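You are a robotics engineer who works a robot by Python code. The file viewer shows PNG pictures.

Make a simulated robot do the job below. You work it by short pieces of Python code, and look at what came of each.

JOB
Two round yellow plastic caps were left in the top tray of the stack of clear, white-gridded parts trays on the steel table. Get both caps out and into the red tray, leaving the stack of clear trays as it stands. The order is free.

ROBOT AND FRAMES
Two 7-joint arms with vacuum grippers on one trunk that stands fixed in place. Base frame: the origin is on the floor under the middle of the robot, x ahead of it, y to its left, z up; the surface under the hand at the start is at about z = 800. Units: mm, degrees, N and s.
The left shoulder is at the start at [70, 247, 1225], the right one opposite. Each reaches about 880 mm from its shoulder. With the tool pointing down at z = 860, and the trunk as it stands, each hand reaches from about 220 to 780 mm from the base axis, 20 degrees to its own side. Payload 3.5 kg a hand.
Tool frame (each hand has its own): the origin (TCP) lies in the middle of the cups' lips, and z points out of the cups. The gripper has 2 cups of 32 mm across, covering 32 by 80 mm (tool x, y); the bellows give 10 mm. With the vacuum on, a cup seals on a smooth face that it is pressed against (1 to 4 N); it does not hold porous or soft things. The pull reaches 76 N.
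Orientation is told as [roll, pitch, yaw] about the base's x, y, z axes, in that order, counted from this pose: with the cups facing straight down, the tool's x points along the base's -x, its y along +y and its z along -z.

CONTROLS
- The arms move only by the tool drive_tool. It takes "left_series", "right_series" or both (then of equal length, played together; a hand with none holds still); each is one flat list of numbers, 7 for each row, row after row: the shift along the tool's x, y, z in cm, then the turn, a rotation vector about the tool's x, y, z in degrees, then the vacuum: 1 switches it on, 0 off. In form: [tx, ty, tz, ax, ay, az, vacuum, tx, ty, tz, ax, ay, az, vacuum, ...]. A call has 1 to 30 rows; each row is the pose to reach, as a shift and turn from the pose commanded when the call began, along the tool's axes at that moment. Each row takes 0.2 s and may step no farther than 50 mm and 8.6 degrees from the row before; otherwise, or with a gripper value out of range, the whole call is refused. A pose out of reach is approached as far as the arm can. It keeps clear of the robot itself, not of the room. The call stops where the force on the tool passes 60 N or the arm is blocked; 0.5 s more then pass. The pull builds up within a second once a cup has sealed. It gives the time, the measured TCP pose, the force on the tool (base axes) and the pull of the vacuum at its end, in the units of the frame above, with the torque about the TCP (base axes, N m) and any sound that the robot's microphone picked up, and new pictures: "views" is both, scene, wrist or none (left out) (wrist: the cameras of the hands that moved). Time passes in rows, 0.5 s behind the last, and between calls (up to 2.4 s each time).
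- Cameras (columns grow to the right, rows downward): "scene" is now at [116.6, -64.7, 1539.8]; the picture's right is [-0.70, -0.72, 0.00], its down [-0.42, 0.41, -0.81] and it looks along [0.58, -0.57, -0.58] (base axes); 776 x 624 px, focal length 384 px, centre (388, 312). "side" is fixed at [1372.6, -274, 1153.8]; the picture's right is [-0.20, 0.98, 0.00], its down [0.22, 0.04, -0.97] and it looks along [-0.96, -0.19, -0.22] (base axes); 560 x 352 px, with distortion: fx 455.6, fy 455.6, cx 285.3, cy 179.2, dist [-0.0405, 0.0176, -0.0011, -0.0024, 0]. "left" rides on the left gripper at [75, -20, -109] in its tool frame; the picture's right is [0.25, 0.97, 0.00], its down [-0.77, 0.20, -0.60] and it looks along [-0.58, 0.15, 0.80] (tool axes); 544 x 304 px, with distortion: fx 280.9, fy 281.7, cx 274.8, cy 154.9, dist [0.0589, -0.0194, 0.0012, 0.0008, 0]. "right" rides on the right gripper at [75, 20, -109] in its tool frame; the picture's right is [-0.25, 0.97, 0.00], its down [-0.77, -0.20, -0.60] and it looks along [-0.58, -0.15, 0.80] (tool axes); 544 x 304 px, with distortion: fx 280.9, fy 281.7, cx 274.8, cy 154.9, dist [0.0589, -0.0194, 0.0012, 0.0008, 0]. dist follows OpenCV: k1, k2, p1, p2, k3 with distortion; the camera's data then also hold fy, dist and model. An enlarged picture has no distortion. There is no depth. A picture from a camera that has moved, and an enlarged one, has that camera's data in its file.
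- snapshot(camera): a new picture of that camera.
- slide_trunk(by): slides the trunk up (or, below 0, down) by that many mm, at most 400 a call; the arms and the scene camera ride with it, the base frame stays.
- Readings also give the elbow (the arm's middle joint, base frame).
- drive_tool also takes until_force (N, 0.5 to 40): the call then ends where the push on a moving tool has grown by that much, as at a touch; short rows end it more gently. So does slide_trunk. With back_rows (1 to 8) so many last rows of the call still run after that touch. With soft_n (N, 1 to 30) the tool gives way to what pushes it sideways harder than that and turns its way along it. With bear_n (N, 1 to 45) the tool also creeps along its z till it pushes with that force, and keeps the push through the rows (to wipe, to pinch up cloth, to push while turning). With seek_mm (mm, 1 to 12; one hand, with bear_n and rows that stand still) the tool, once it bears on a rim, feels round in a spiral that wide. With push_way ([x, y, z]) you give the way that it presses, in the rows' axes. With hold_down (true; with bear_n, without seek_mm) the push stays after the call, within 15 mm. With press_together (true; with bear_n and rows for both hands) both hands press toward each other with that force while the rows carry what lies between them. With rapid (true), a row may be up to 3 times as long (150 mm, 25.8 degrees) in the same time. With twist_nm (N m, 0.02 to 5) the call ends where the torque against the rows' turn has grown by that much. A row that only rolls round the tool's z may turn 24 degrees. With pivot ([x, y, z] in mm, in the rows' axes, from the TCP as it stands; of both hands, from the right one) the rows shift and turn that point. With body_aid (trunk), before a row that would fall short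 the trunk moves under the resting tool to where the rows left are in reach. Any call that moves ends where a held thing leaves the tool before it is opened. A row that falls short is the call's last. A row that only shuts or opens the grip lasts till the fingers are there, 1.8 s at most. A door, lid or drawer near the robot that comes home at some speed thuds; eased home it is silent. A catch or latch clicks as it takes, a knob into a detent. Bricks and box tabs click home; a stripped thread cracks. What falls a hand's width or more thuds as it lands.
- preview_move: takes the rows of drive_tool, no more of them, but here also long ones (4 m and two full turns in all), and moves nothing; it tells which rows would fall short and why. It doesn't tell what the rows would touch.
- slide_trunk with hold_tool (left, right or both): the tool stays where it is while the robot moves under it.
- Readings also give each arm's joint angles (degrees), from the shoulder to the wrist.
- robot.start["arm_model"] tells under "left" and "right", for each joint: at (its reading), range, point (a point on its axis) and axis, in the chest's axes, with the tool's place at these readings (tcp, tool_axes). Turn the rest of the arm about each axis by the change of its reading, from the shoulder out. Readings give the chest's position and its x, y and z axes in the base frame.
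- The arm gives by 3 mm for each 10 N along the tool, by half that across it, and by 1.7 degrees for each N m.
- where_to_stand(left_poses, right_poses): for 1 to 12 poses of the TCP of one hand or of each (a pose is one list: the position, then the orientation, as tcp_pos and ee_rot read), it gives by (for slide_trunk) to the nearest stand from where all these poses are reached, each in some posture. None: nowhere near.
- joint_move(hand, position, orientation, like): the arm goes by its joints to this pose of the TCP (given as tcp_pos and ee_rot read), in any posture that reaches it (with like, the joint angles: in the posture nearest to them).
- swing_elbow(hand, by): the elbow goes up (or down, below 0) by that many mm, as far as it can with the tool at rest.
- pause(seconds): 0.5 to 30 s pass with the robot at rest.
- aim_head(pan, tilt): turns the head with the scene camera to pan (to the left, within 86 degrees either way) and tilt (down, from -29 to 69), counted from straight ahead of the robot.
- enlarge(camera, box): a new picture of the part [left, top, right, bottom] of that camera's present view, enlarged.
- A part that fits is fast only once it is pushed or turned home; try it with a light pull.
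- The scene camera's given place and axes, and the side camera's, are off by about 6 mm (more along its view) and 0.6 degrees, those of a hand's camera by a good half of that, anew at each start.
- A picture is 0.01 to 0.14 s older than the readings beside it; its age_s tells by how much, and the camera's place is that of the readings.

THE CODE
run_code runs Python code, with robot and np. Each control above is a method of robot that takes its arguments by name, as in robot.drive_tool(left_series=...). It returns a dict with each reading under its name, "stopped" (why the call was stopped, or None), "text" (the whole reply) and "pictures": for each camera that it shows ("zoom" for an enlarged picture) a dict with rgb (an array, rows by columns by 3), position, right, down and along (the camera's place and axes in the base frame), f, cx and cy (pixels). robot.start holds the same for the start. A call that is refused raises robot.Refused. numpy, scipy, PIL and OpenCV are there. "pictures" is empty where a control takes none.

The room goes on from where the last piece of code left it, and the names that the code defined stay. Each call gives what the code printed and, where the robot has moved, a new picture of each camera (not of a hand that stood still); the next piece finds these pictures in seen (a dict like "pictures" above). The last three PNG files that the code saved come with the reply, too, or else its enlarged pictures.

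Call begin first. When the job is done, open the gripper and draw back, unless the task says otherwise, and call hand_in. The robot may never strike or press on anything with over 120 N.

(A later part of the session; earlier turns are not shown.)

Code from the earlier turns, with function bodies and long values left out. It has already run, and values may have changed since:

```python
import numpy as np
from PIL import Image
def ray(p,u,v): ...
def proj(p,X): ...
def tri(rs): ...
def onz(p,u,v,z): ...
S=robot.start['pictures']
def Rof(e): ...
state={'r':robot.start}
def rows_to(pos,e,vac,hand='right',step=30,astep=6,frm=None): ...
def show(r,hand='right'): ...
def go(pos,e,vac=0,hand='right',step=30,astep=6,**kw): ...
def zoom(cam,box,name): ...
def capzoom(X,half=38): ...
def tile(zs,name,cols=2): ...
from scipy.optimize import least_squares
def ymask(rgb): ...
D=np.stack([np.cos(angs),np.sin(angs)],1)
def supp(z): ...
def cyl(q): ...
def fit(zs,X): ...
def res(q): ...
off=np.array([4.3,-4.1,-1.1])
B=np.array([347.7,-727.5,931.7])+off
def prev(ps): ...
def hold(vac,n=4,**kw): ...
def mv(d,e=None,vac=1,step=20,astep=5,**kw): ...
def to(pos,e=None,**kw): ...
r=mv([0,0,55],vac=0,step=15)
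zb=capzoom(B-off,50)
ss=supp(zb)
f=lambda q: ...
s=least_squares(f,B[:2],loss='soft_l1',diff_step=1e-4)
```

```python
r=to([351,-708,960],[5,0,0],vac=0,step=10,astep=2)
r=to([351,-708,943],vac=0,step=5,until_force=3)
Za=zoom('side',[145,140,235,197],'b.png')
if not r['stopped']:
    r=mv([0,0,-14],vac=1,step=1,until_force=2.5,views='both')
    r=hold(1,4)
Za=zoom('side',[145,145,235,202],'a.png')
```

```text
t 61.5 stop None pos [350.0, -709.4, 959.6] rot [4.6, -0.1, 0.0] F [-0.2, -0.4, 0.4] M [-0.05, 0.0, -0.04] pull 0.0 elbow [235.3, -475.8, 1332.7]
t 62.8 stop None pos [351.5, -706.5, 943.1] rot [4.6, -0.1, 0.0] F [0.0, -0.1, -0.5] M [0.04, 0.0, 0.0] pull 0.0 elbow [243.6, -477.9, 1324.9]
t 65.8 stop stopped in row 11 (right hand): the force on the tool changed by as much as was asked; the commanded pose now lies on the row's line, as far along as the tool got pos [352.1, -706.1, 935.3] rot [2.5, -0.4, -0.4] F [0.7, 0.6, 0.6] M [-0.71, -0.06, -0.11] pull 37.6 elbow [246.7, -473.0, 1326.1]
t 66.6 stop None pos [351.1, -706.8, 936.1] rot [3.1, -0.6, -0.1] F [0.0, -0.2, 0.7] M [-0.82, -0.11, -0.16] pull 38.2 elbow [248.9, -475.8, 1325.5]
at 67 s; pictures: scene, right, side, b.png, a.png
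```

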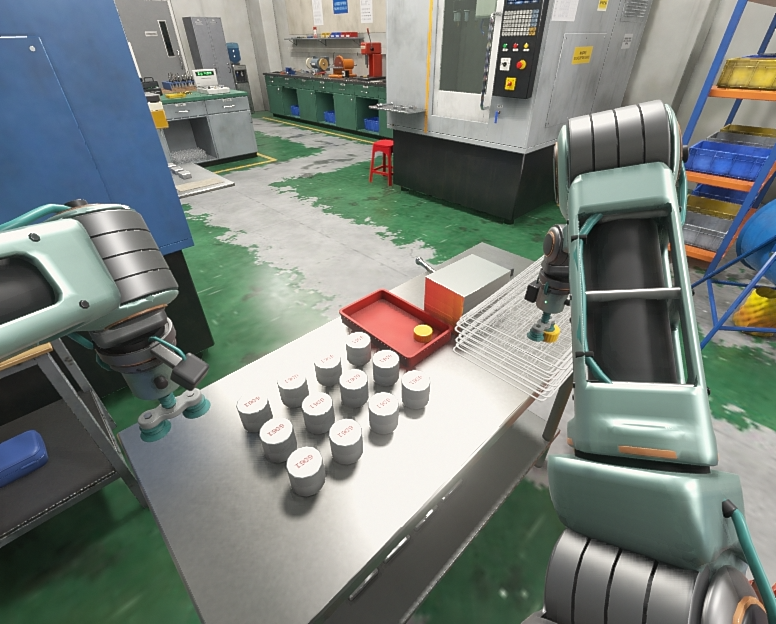

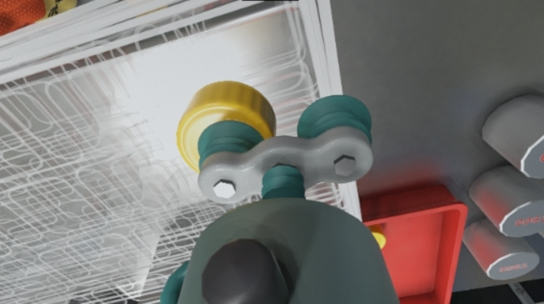

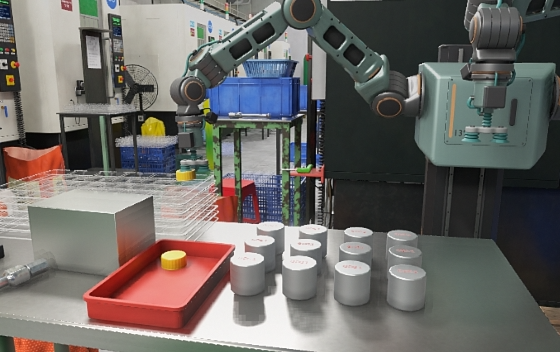

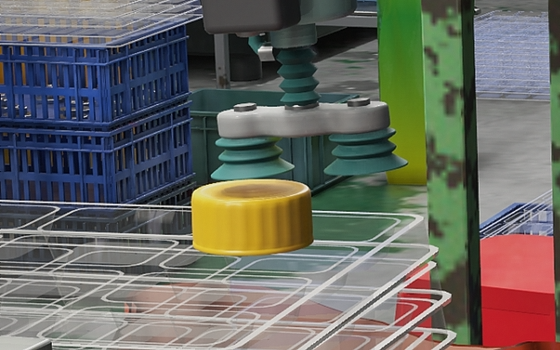

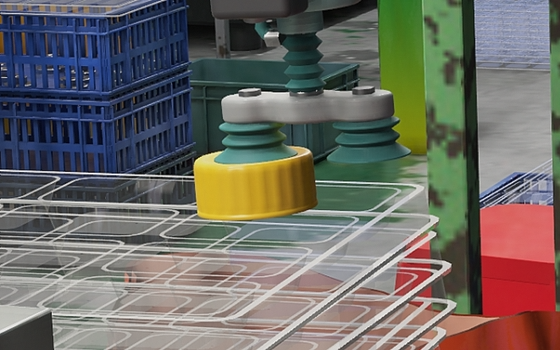

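```python
r=mv([0,0,22],step=3)
r=mv([0,0,45],[0,0,0],step=10,astep=2)
print(prev([[540,-620,1000,0,0,30],[630,-592,960,0,0,65],[630,-592,815,0,0,65]]))
if r['right_pull']>25:
    r=to([540,-620,1000],[0,0,30],step=20)
    r=to([628,-592,950],[0,0,65],step=15,views='both')
```

```text
t 68.6 stop None pos [351.5, -707.7, 956.5] rot [4.4, -0.3, 0.2] F [-0.1, -0.2, 0.2] M [-0.73, -0.1, -0.08] pull 38.1 elbow [239.8, -471.9, 1333.7]
t 70.1 stop None pos [350.9, -707.4, 1001.7] rot [-0.2, -0.2, 0.0] F [-0.2, 0.0, -0.1] M [-0.73, -0.09, -0.11] pull 38.3 elbow [237.7, -441.1, 1357.9]
every row is in reach
t 72.8 stop None pos [540.3, -620.0, 1000.4] rot [-0.4, -0.5, 30.1] F [0.3, -0.3, -0.4] M [-0.53, -0.49, -0.11] pull 37.9 elbow [315.4, -411.6, 1315.1]
t 75.0 stop None pos [630.7, -592.0, 951.8] rot [-0.8, -0.4, 65.1] F [0.0, 0.6, -0.4] M [-0.24, -0.7, -0.16] pull 37.9 elbow [360.0, -431.4, 1220.6]
at 75 s; pictures: scene, right, side
```

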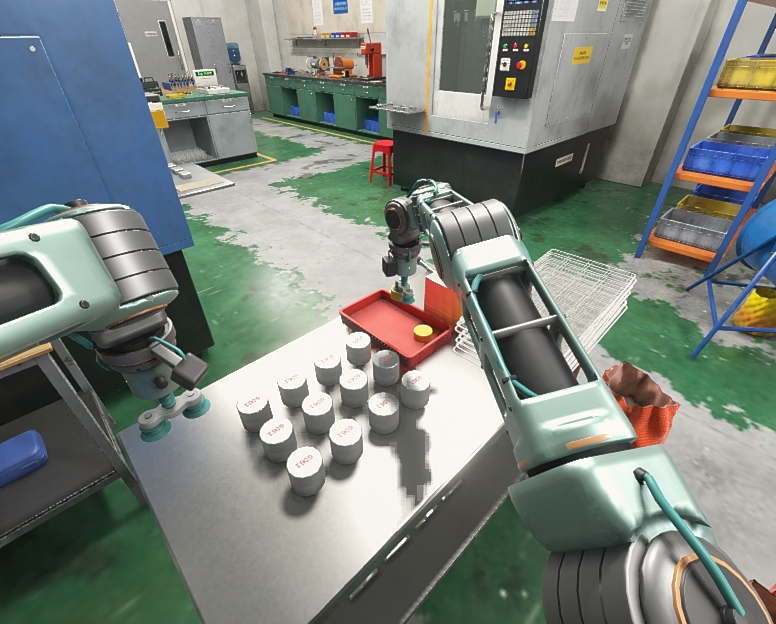

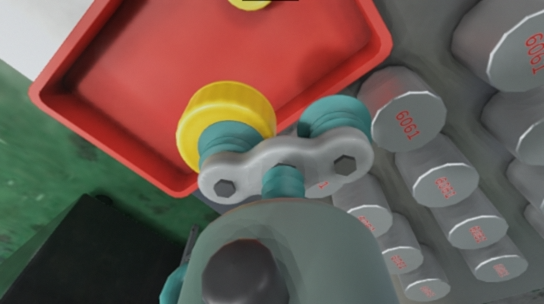

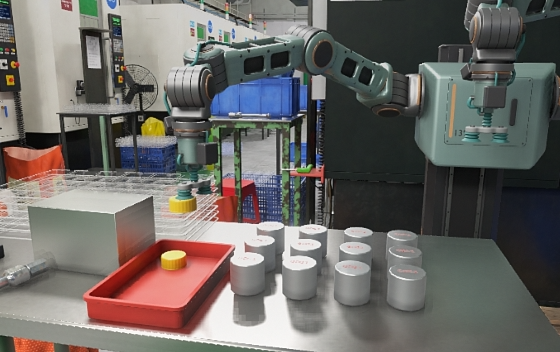

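```python
r=to([632,-593,862],step=8,until_force=4,views='both')
Za=zoom('side',[110,190,270,290],'a.png')
```

```text
t 79.9 stop None pos [629.2, -591.1, 861.6] rot [-0.2, 0.2, 64.8] F [0.6, 0.4, 0.5] M [-0.23, -0.69, -0.1] pull 38.3 elbow [372.3, -429.8, 1166.9]
at 80 s; pictures: scene, right, side, a.png
```

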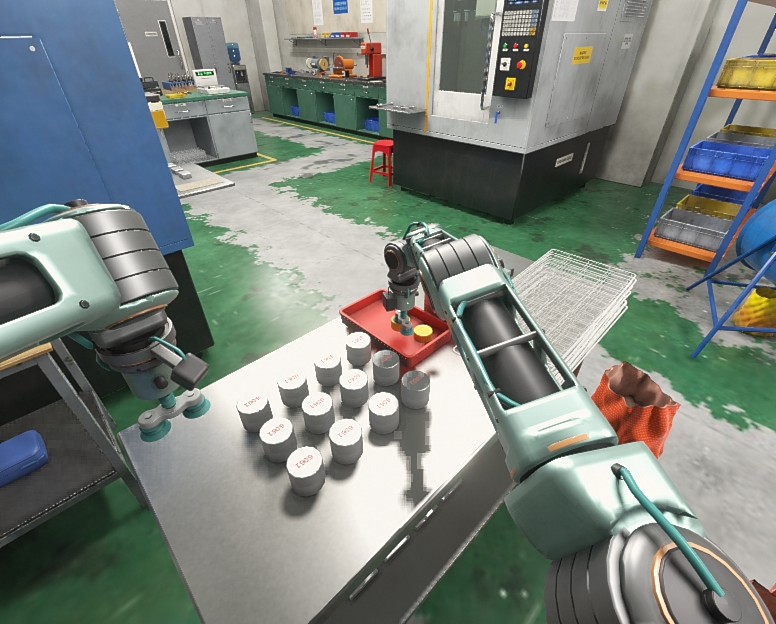

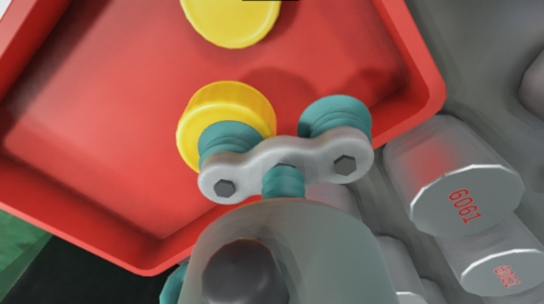

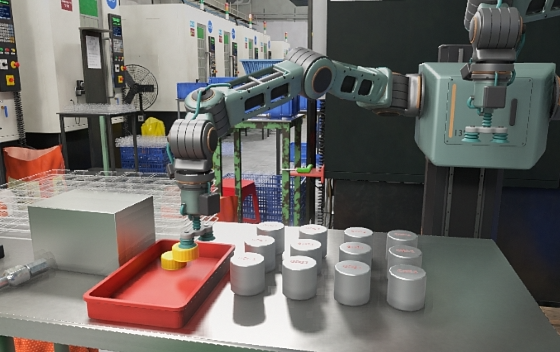

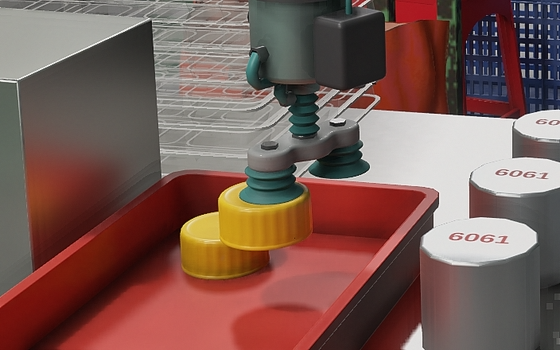

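```python
r=to([632,-592,838],step=5,until_force=3)
if not r['stopped']:
    r=mv([0,0,-20],step=1.5,until_force=2.5,views='both')
Za=zoom('side',[110,200,270,300],'a.png')
```

```text
t 81.2 stop None pos [632.6, -593.3, 838.0] rot [-0.2, 0.2, 64.9] F [-0.3, -0.4, 0.4] M [-0.27, -0.72, -0.15] pull 38.1 elbow [373.9, -434.9, 1146.3]
t 83.8 stop stopped in row 10 (right hand): the force on the tool changed by as much as was asked; the commanded pose now lies on the row's line, as far along as the tool got pos [634.8, -594.0, 824.5] rot [-0.3, 0.2, 64.9] F [0.1, 0.7, 0.2] M [-0.23, -0.73, -0.13] pull 38.1 elbow [372.6, -435.0, 1130.2]
at 84 s; pictures: scene, right, side, a.png
```

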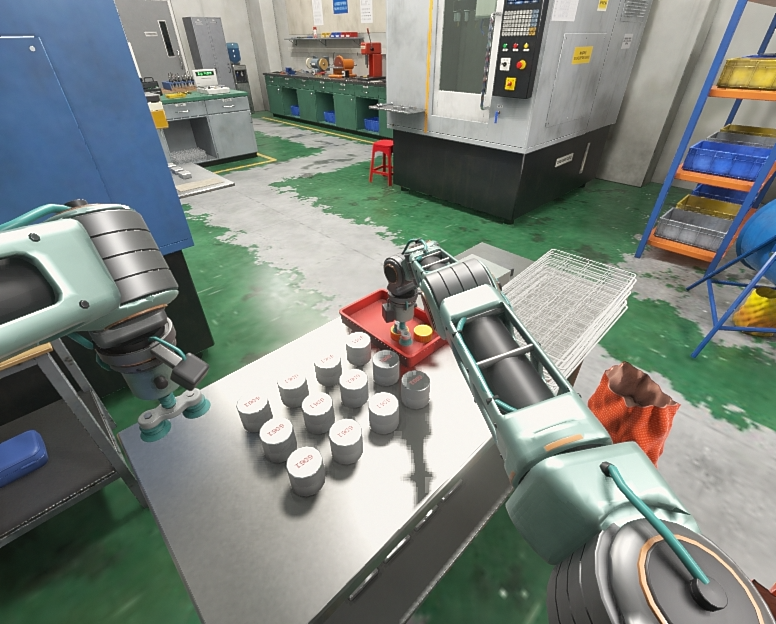

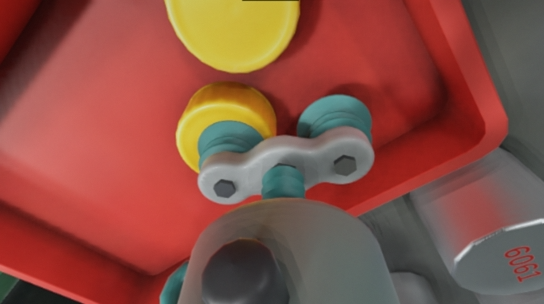

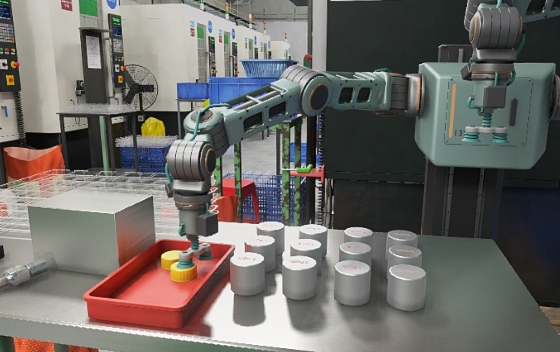

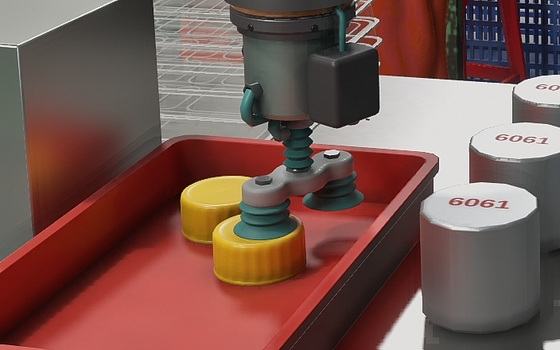

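```python
r=hold(0,5)
r=mv([0,0,28],vac=0,step=4)
r=to([610,-585,980],vac=0,step=20)
r=robot.slide_trunk(by=112);state['r']=r;show(r)
r=to([450,-430,1090],[0,0,0],vac=0,step=25,views='both')
r2=robot.pause(seconds=1.5)
Za=zoom('side',[0,140,260,340],'a.png')
now=robot.snapshot(camera='side')['pictures']['side']['rgb']
a=S['side']['rgb'][150:345,0:440];b=now[150:345,0:440]
d=np.clip(np.abs(a.astype(int)-b)*3,0,255).astype(np.uint8)
Image.fromarray(np.vstack([a,b,d])).resize((880,1170)).save('b.png')
```

```text
t 85.9 stop None pos [633.4, -593.2, 826.6] rot [-0.2, 0.2, 64.9] F [0.2, 0.3, 0.0] M [0.03, -0.04, 0.0] pull 0.0 elbow [373.0, -435.3, 1133.6]
t 87.6 stop None pos [632.8, -593.0, 852.8] rot [-0.3, 0.2, 64.9] F [0.0, 0.1, -0.7] M [0.02, -0.03, 0.03] pull 0.0 elbow [372.1, -434.7, 1154.9]
t 89.5 stop None pos [610.2, -584.9, 978.7] rot [-0.3, 0.2, 64.9] F [-0.3, -0.7, 0.7] M [-0.01, -0.02, 0.01] pull 0.1 elbow [350.2, -411.8, 1256.8]
t 91.4 stop None pos [610.8, -585.9, 1091.1] rot [-0.2, 0.2, 64.9] F [0.6, 0.5, 0.8] M [-0.03, -0.01, 0.0] pull 0.1 elbow [351.4, -414.2, 1368.5]
t 94.5 stop None pos [450.6, -429.4, 1089.2] rot [-0.3, -0.3, 0.0] F [0.5, -0.3, 0.2] M [0.01, 0.02, 0.01] pull 0.0 elbow [284.0, -267.0, 1510.2]
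at 96 s; pictures: scene, right, left, side, a.png, b.png
```

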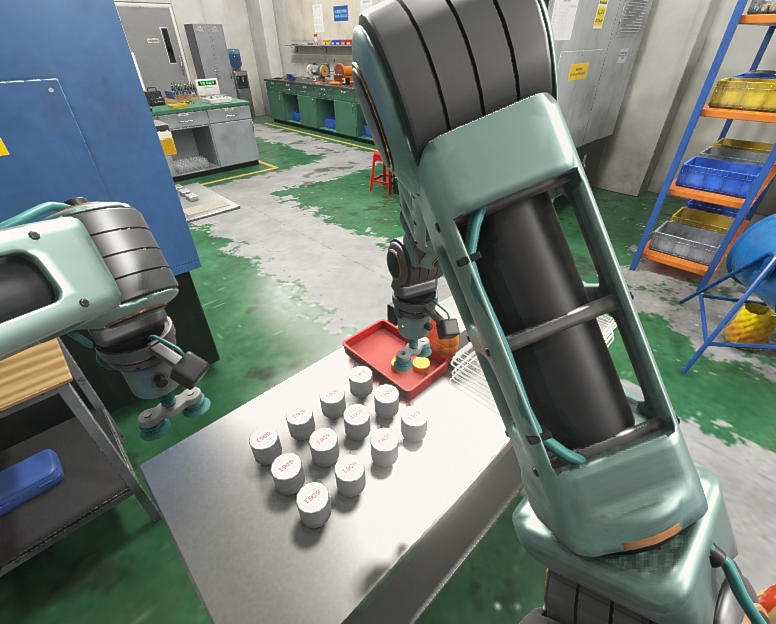

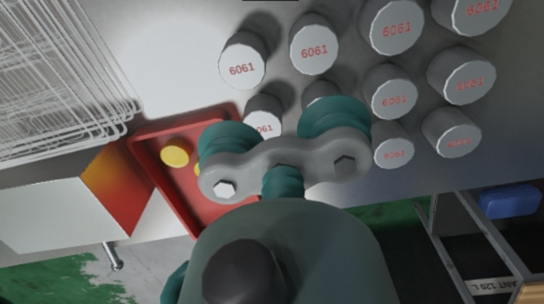

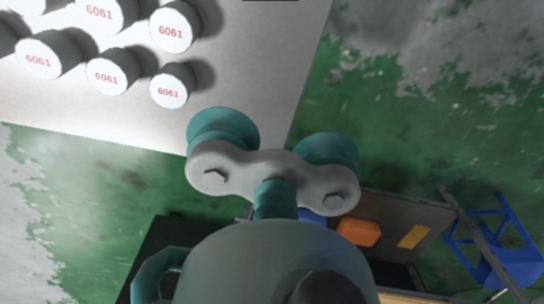

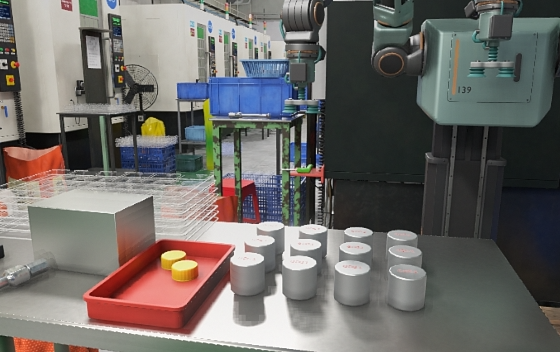

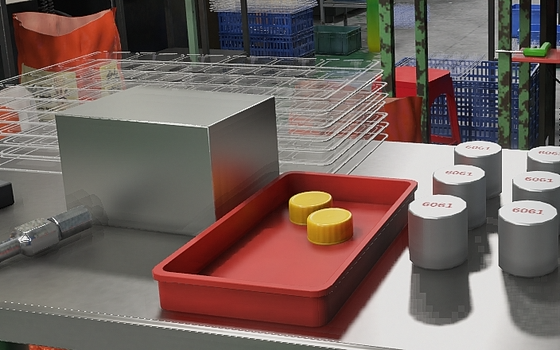

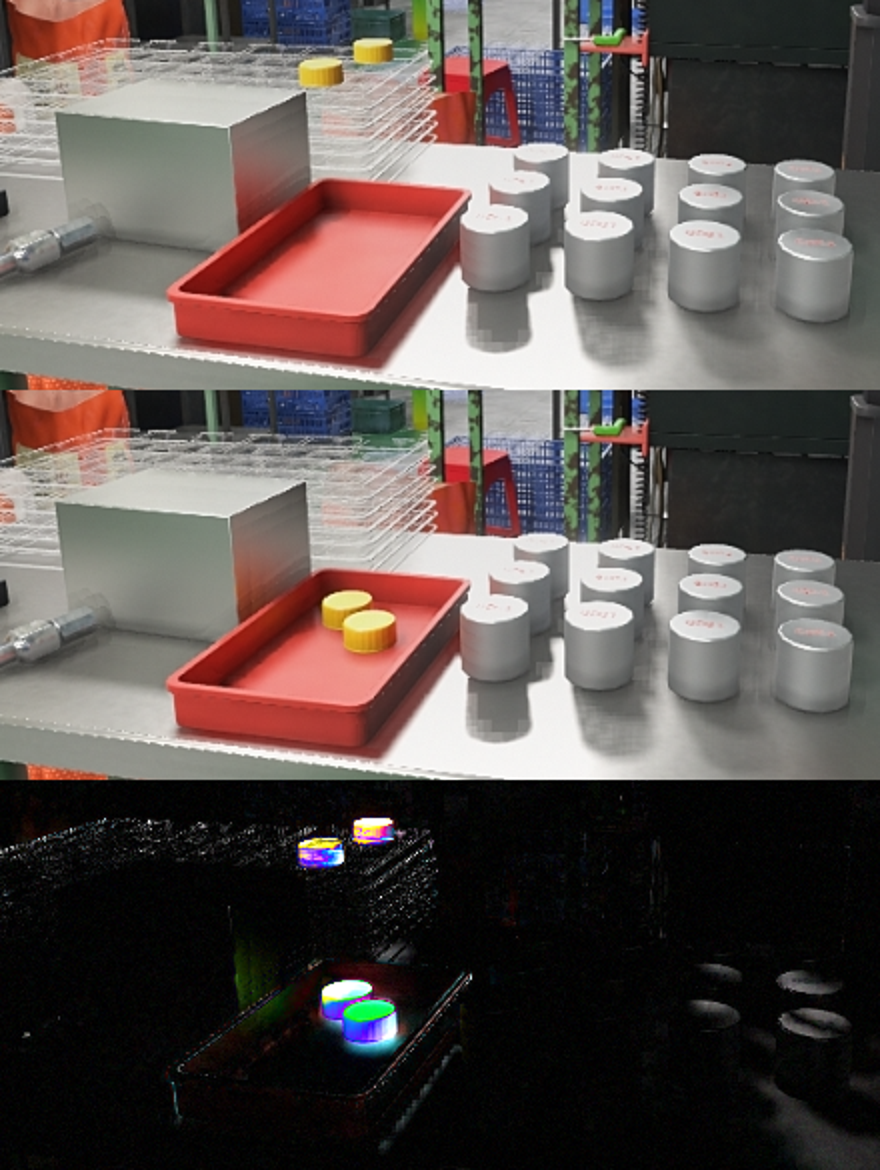

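Request:
hand_in()

```text
Handed in.
```

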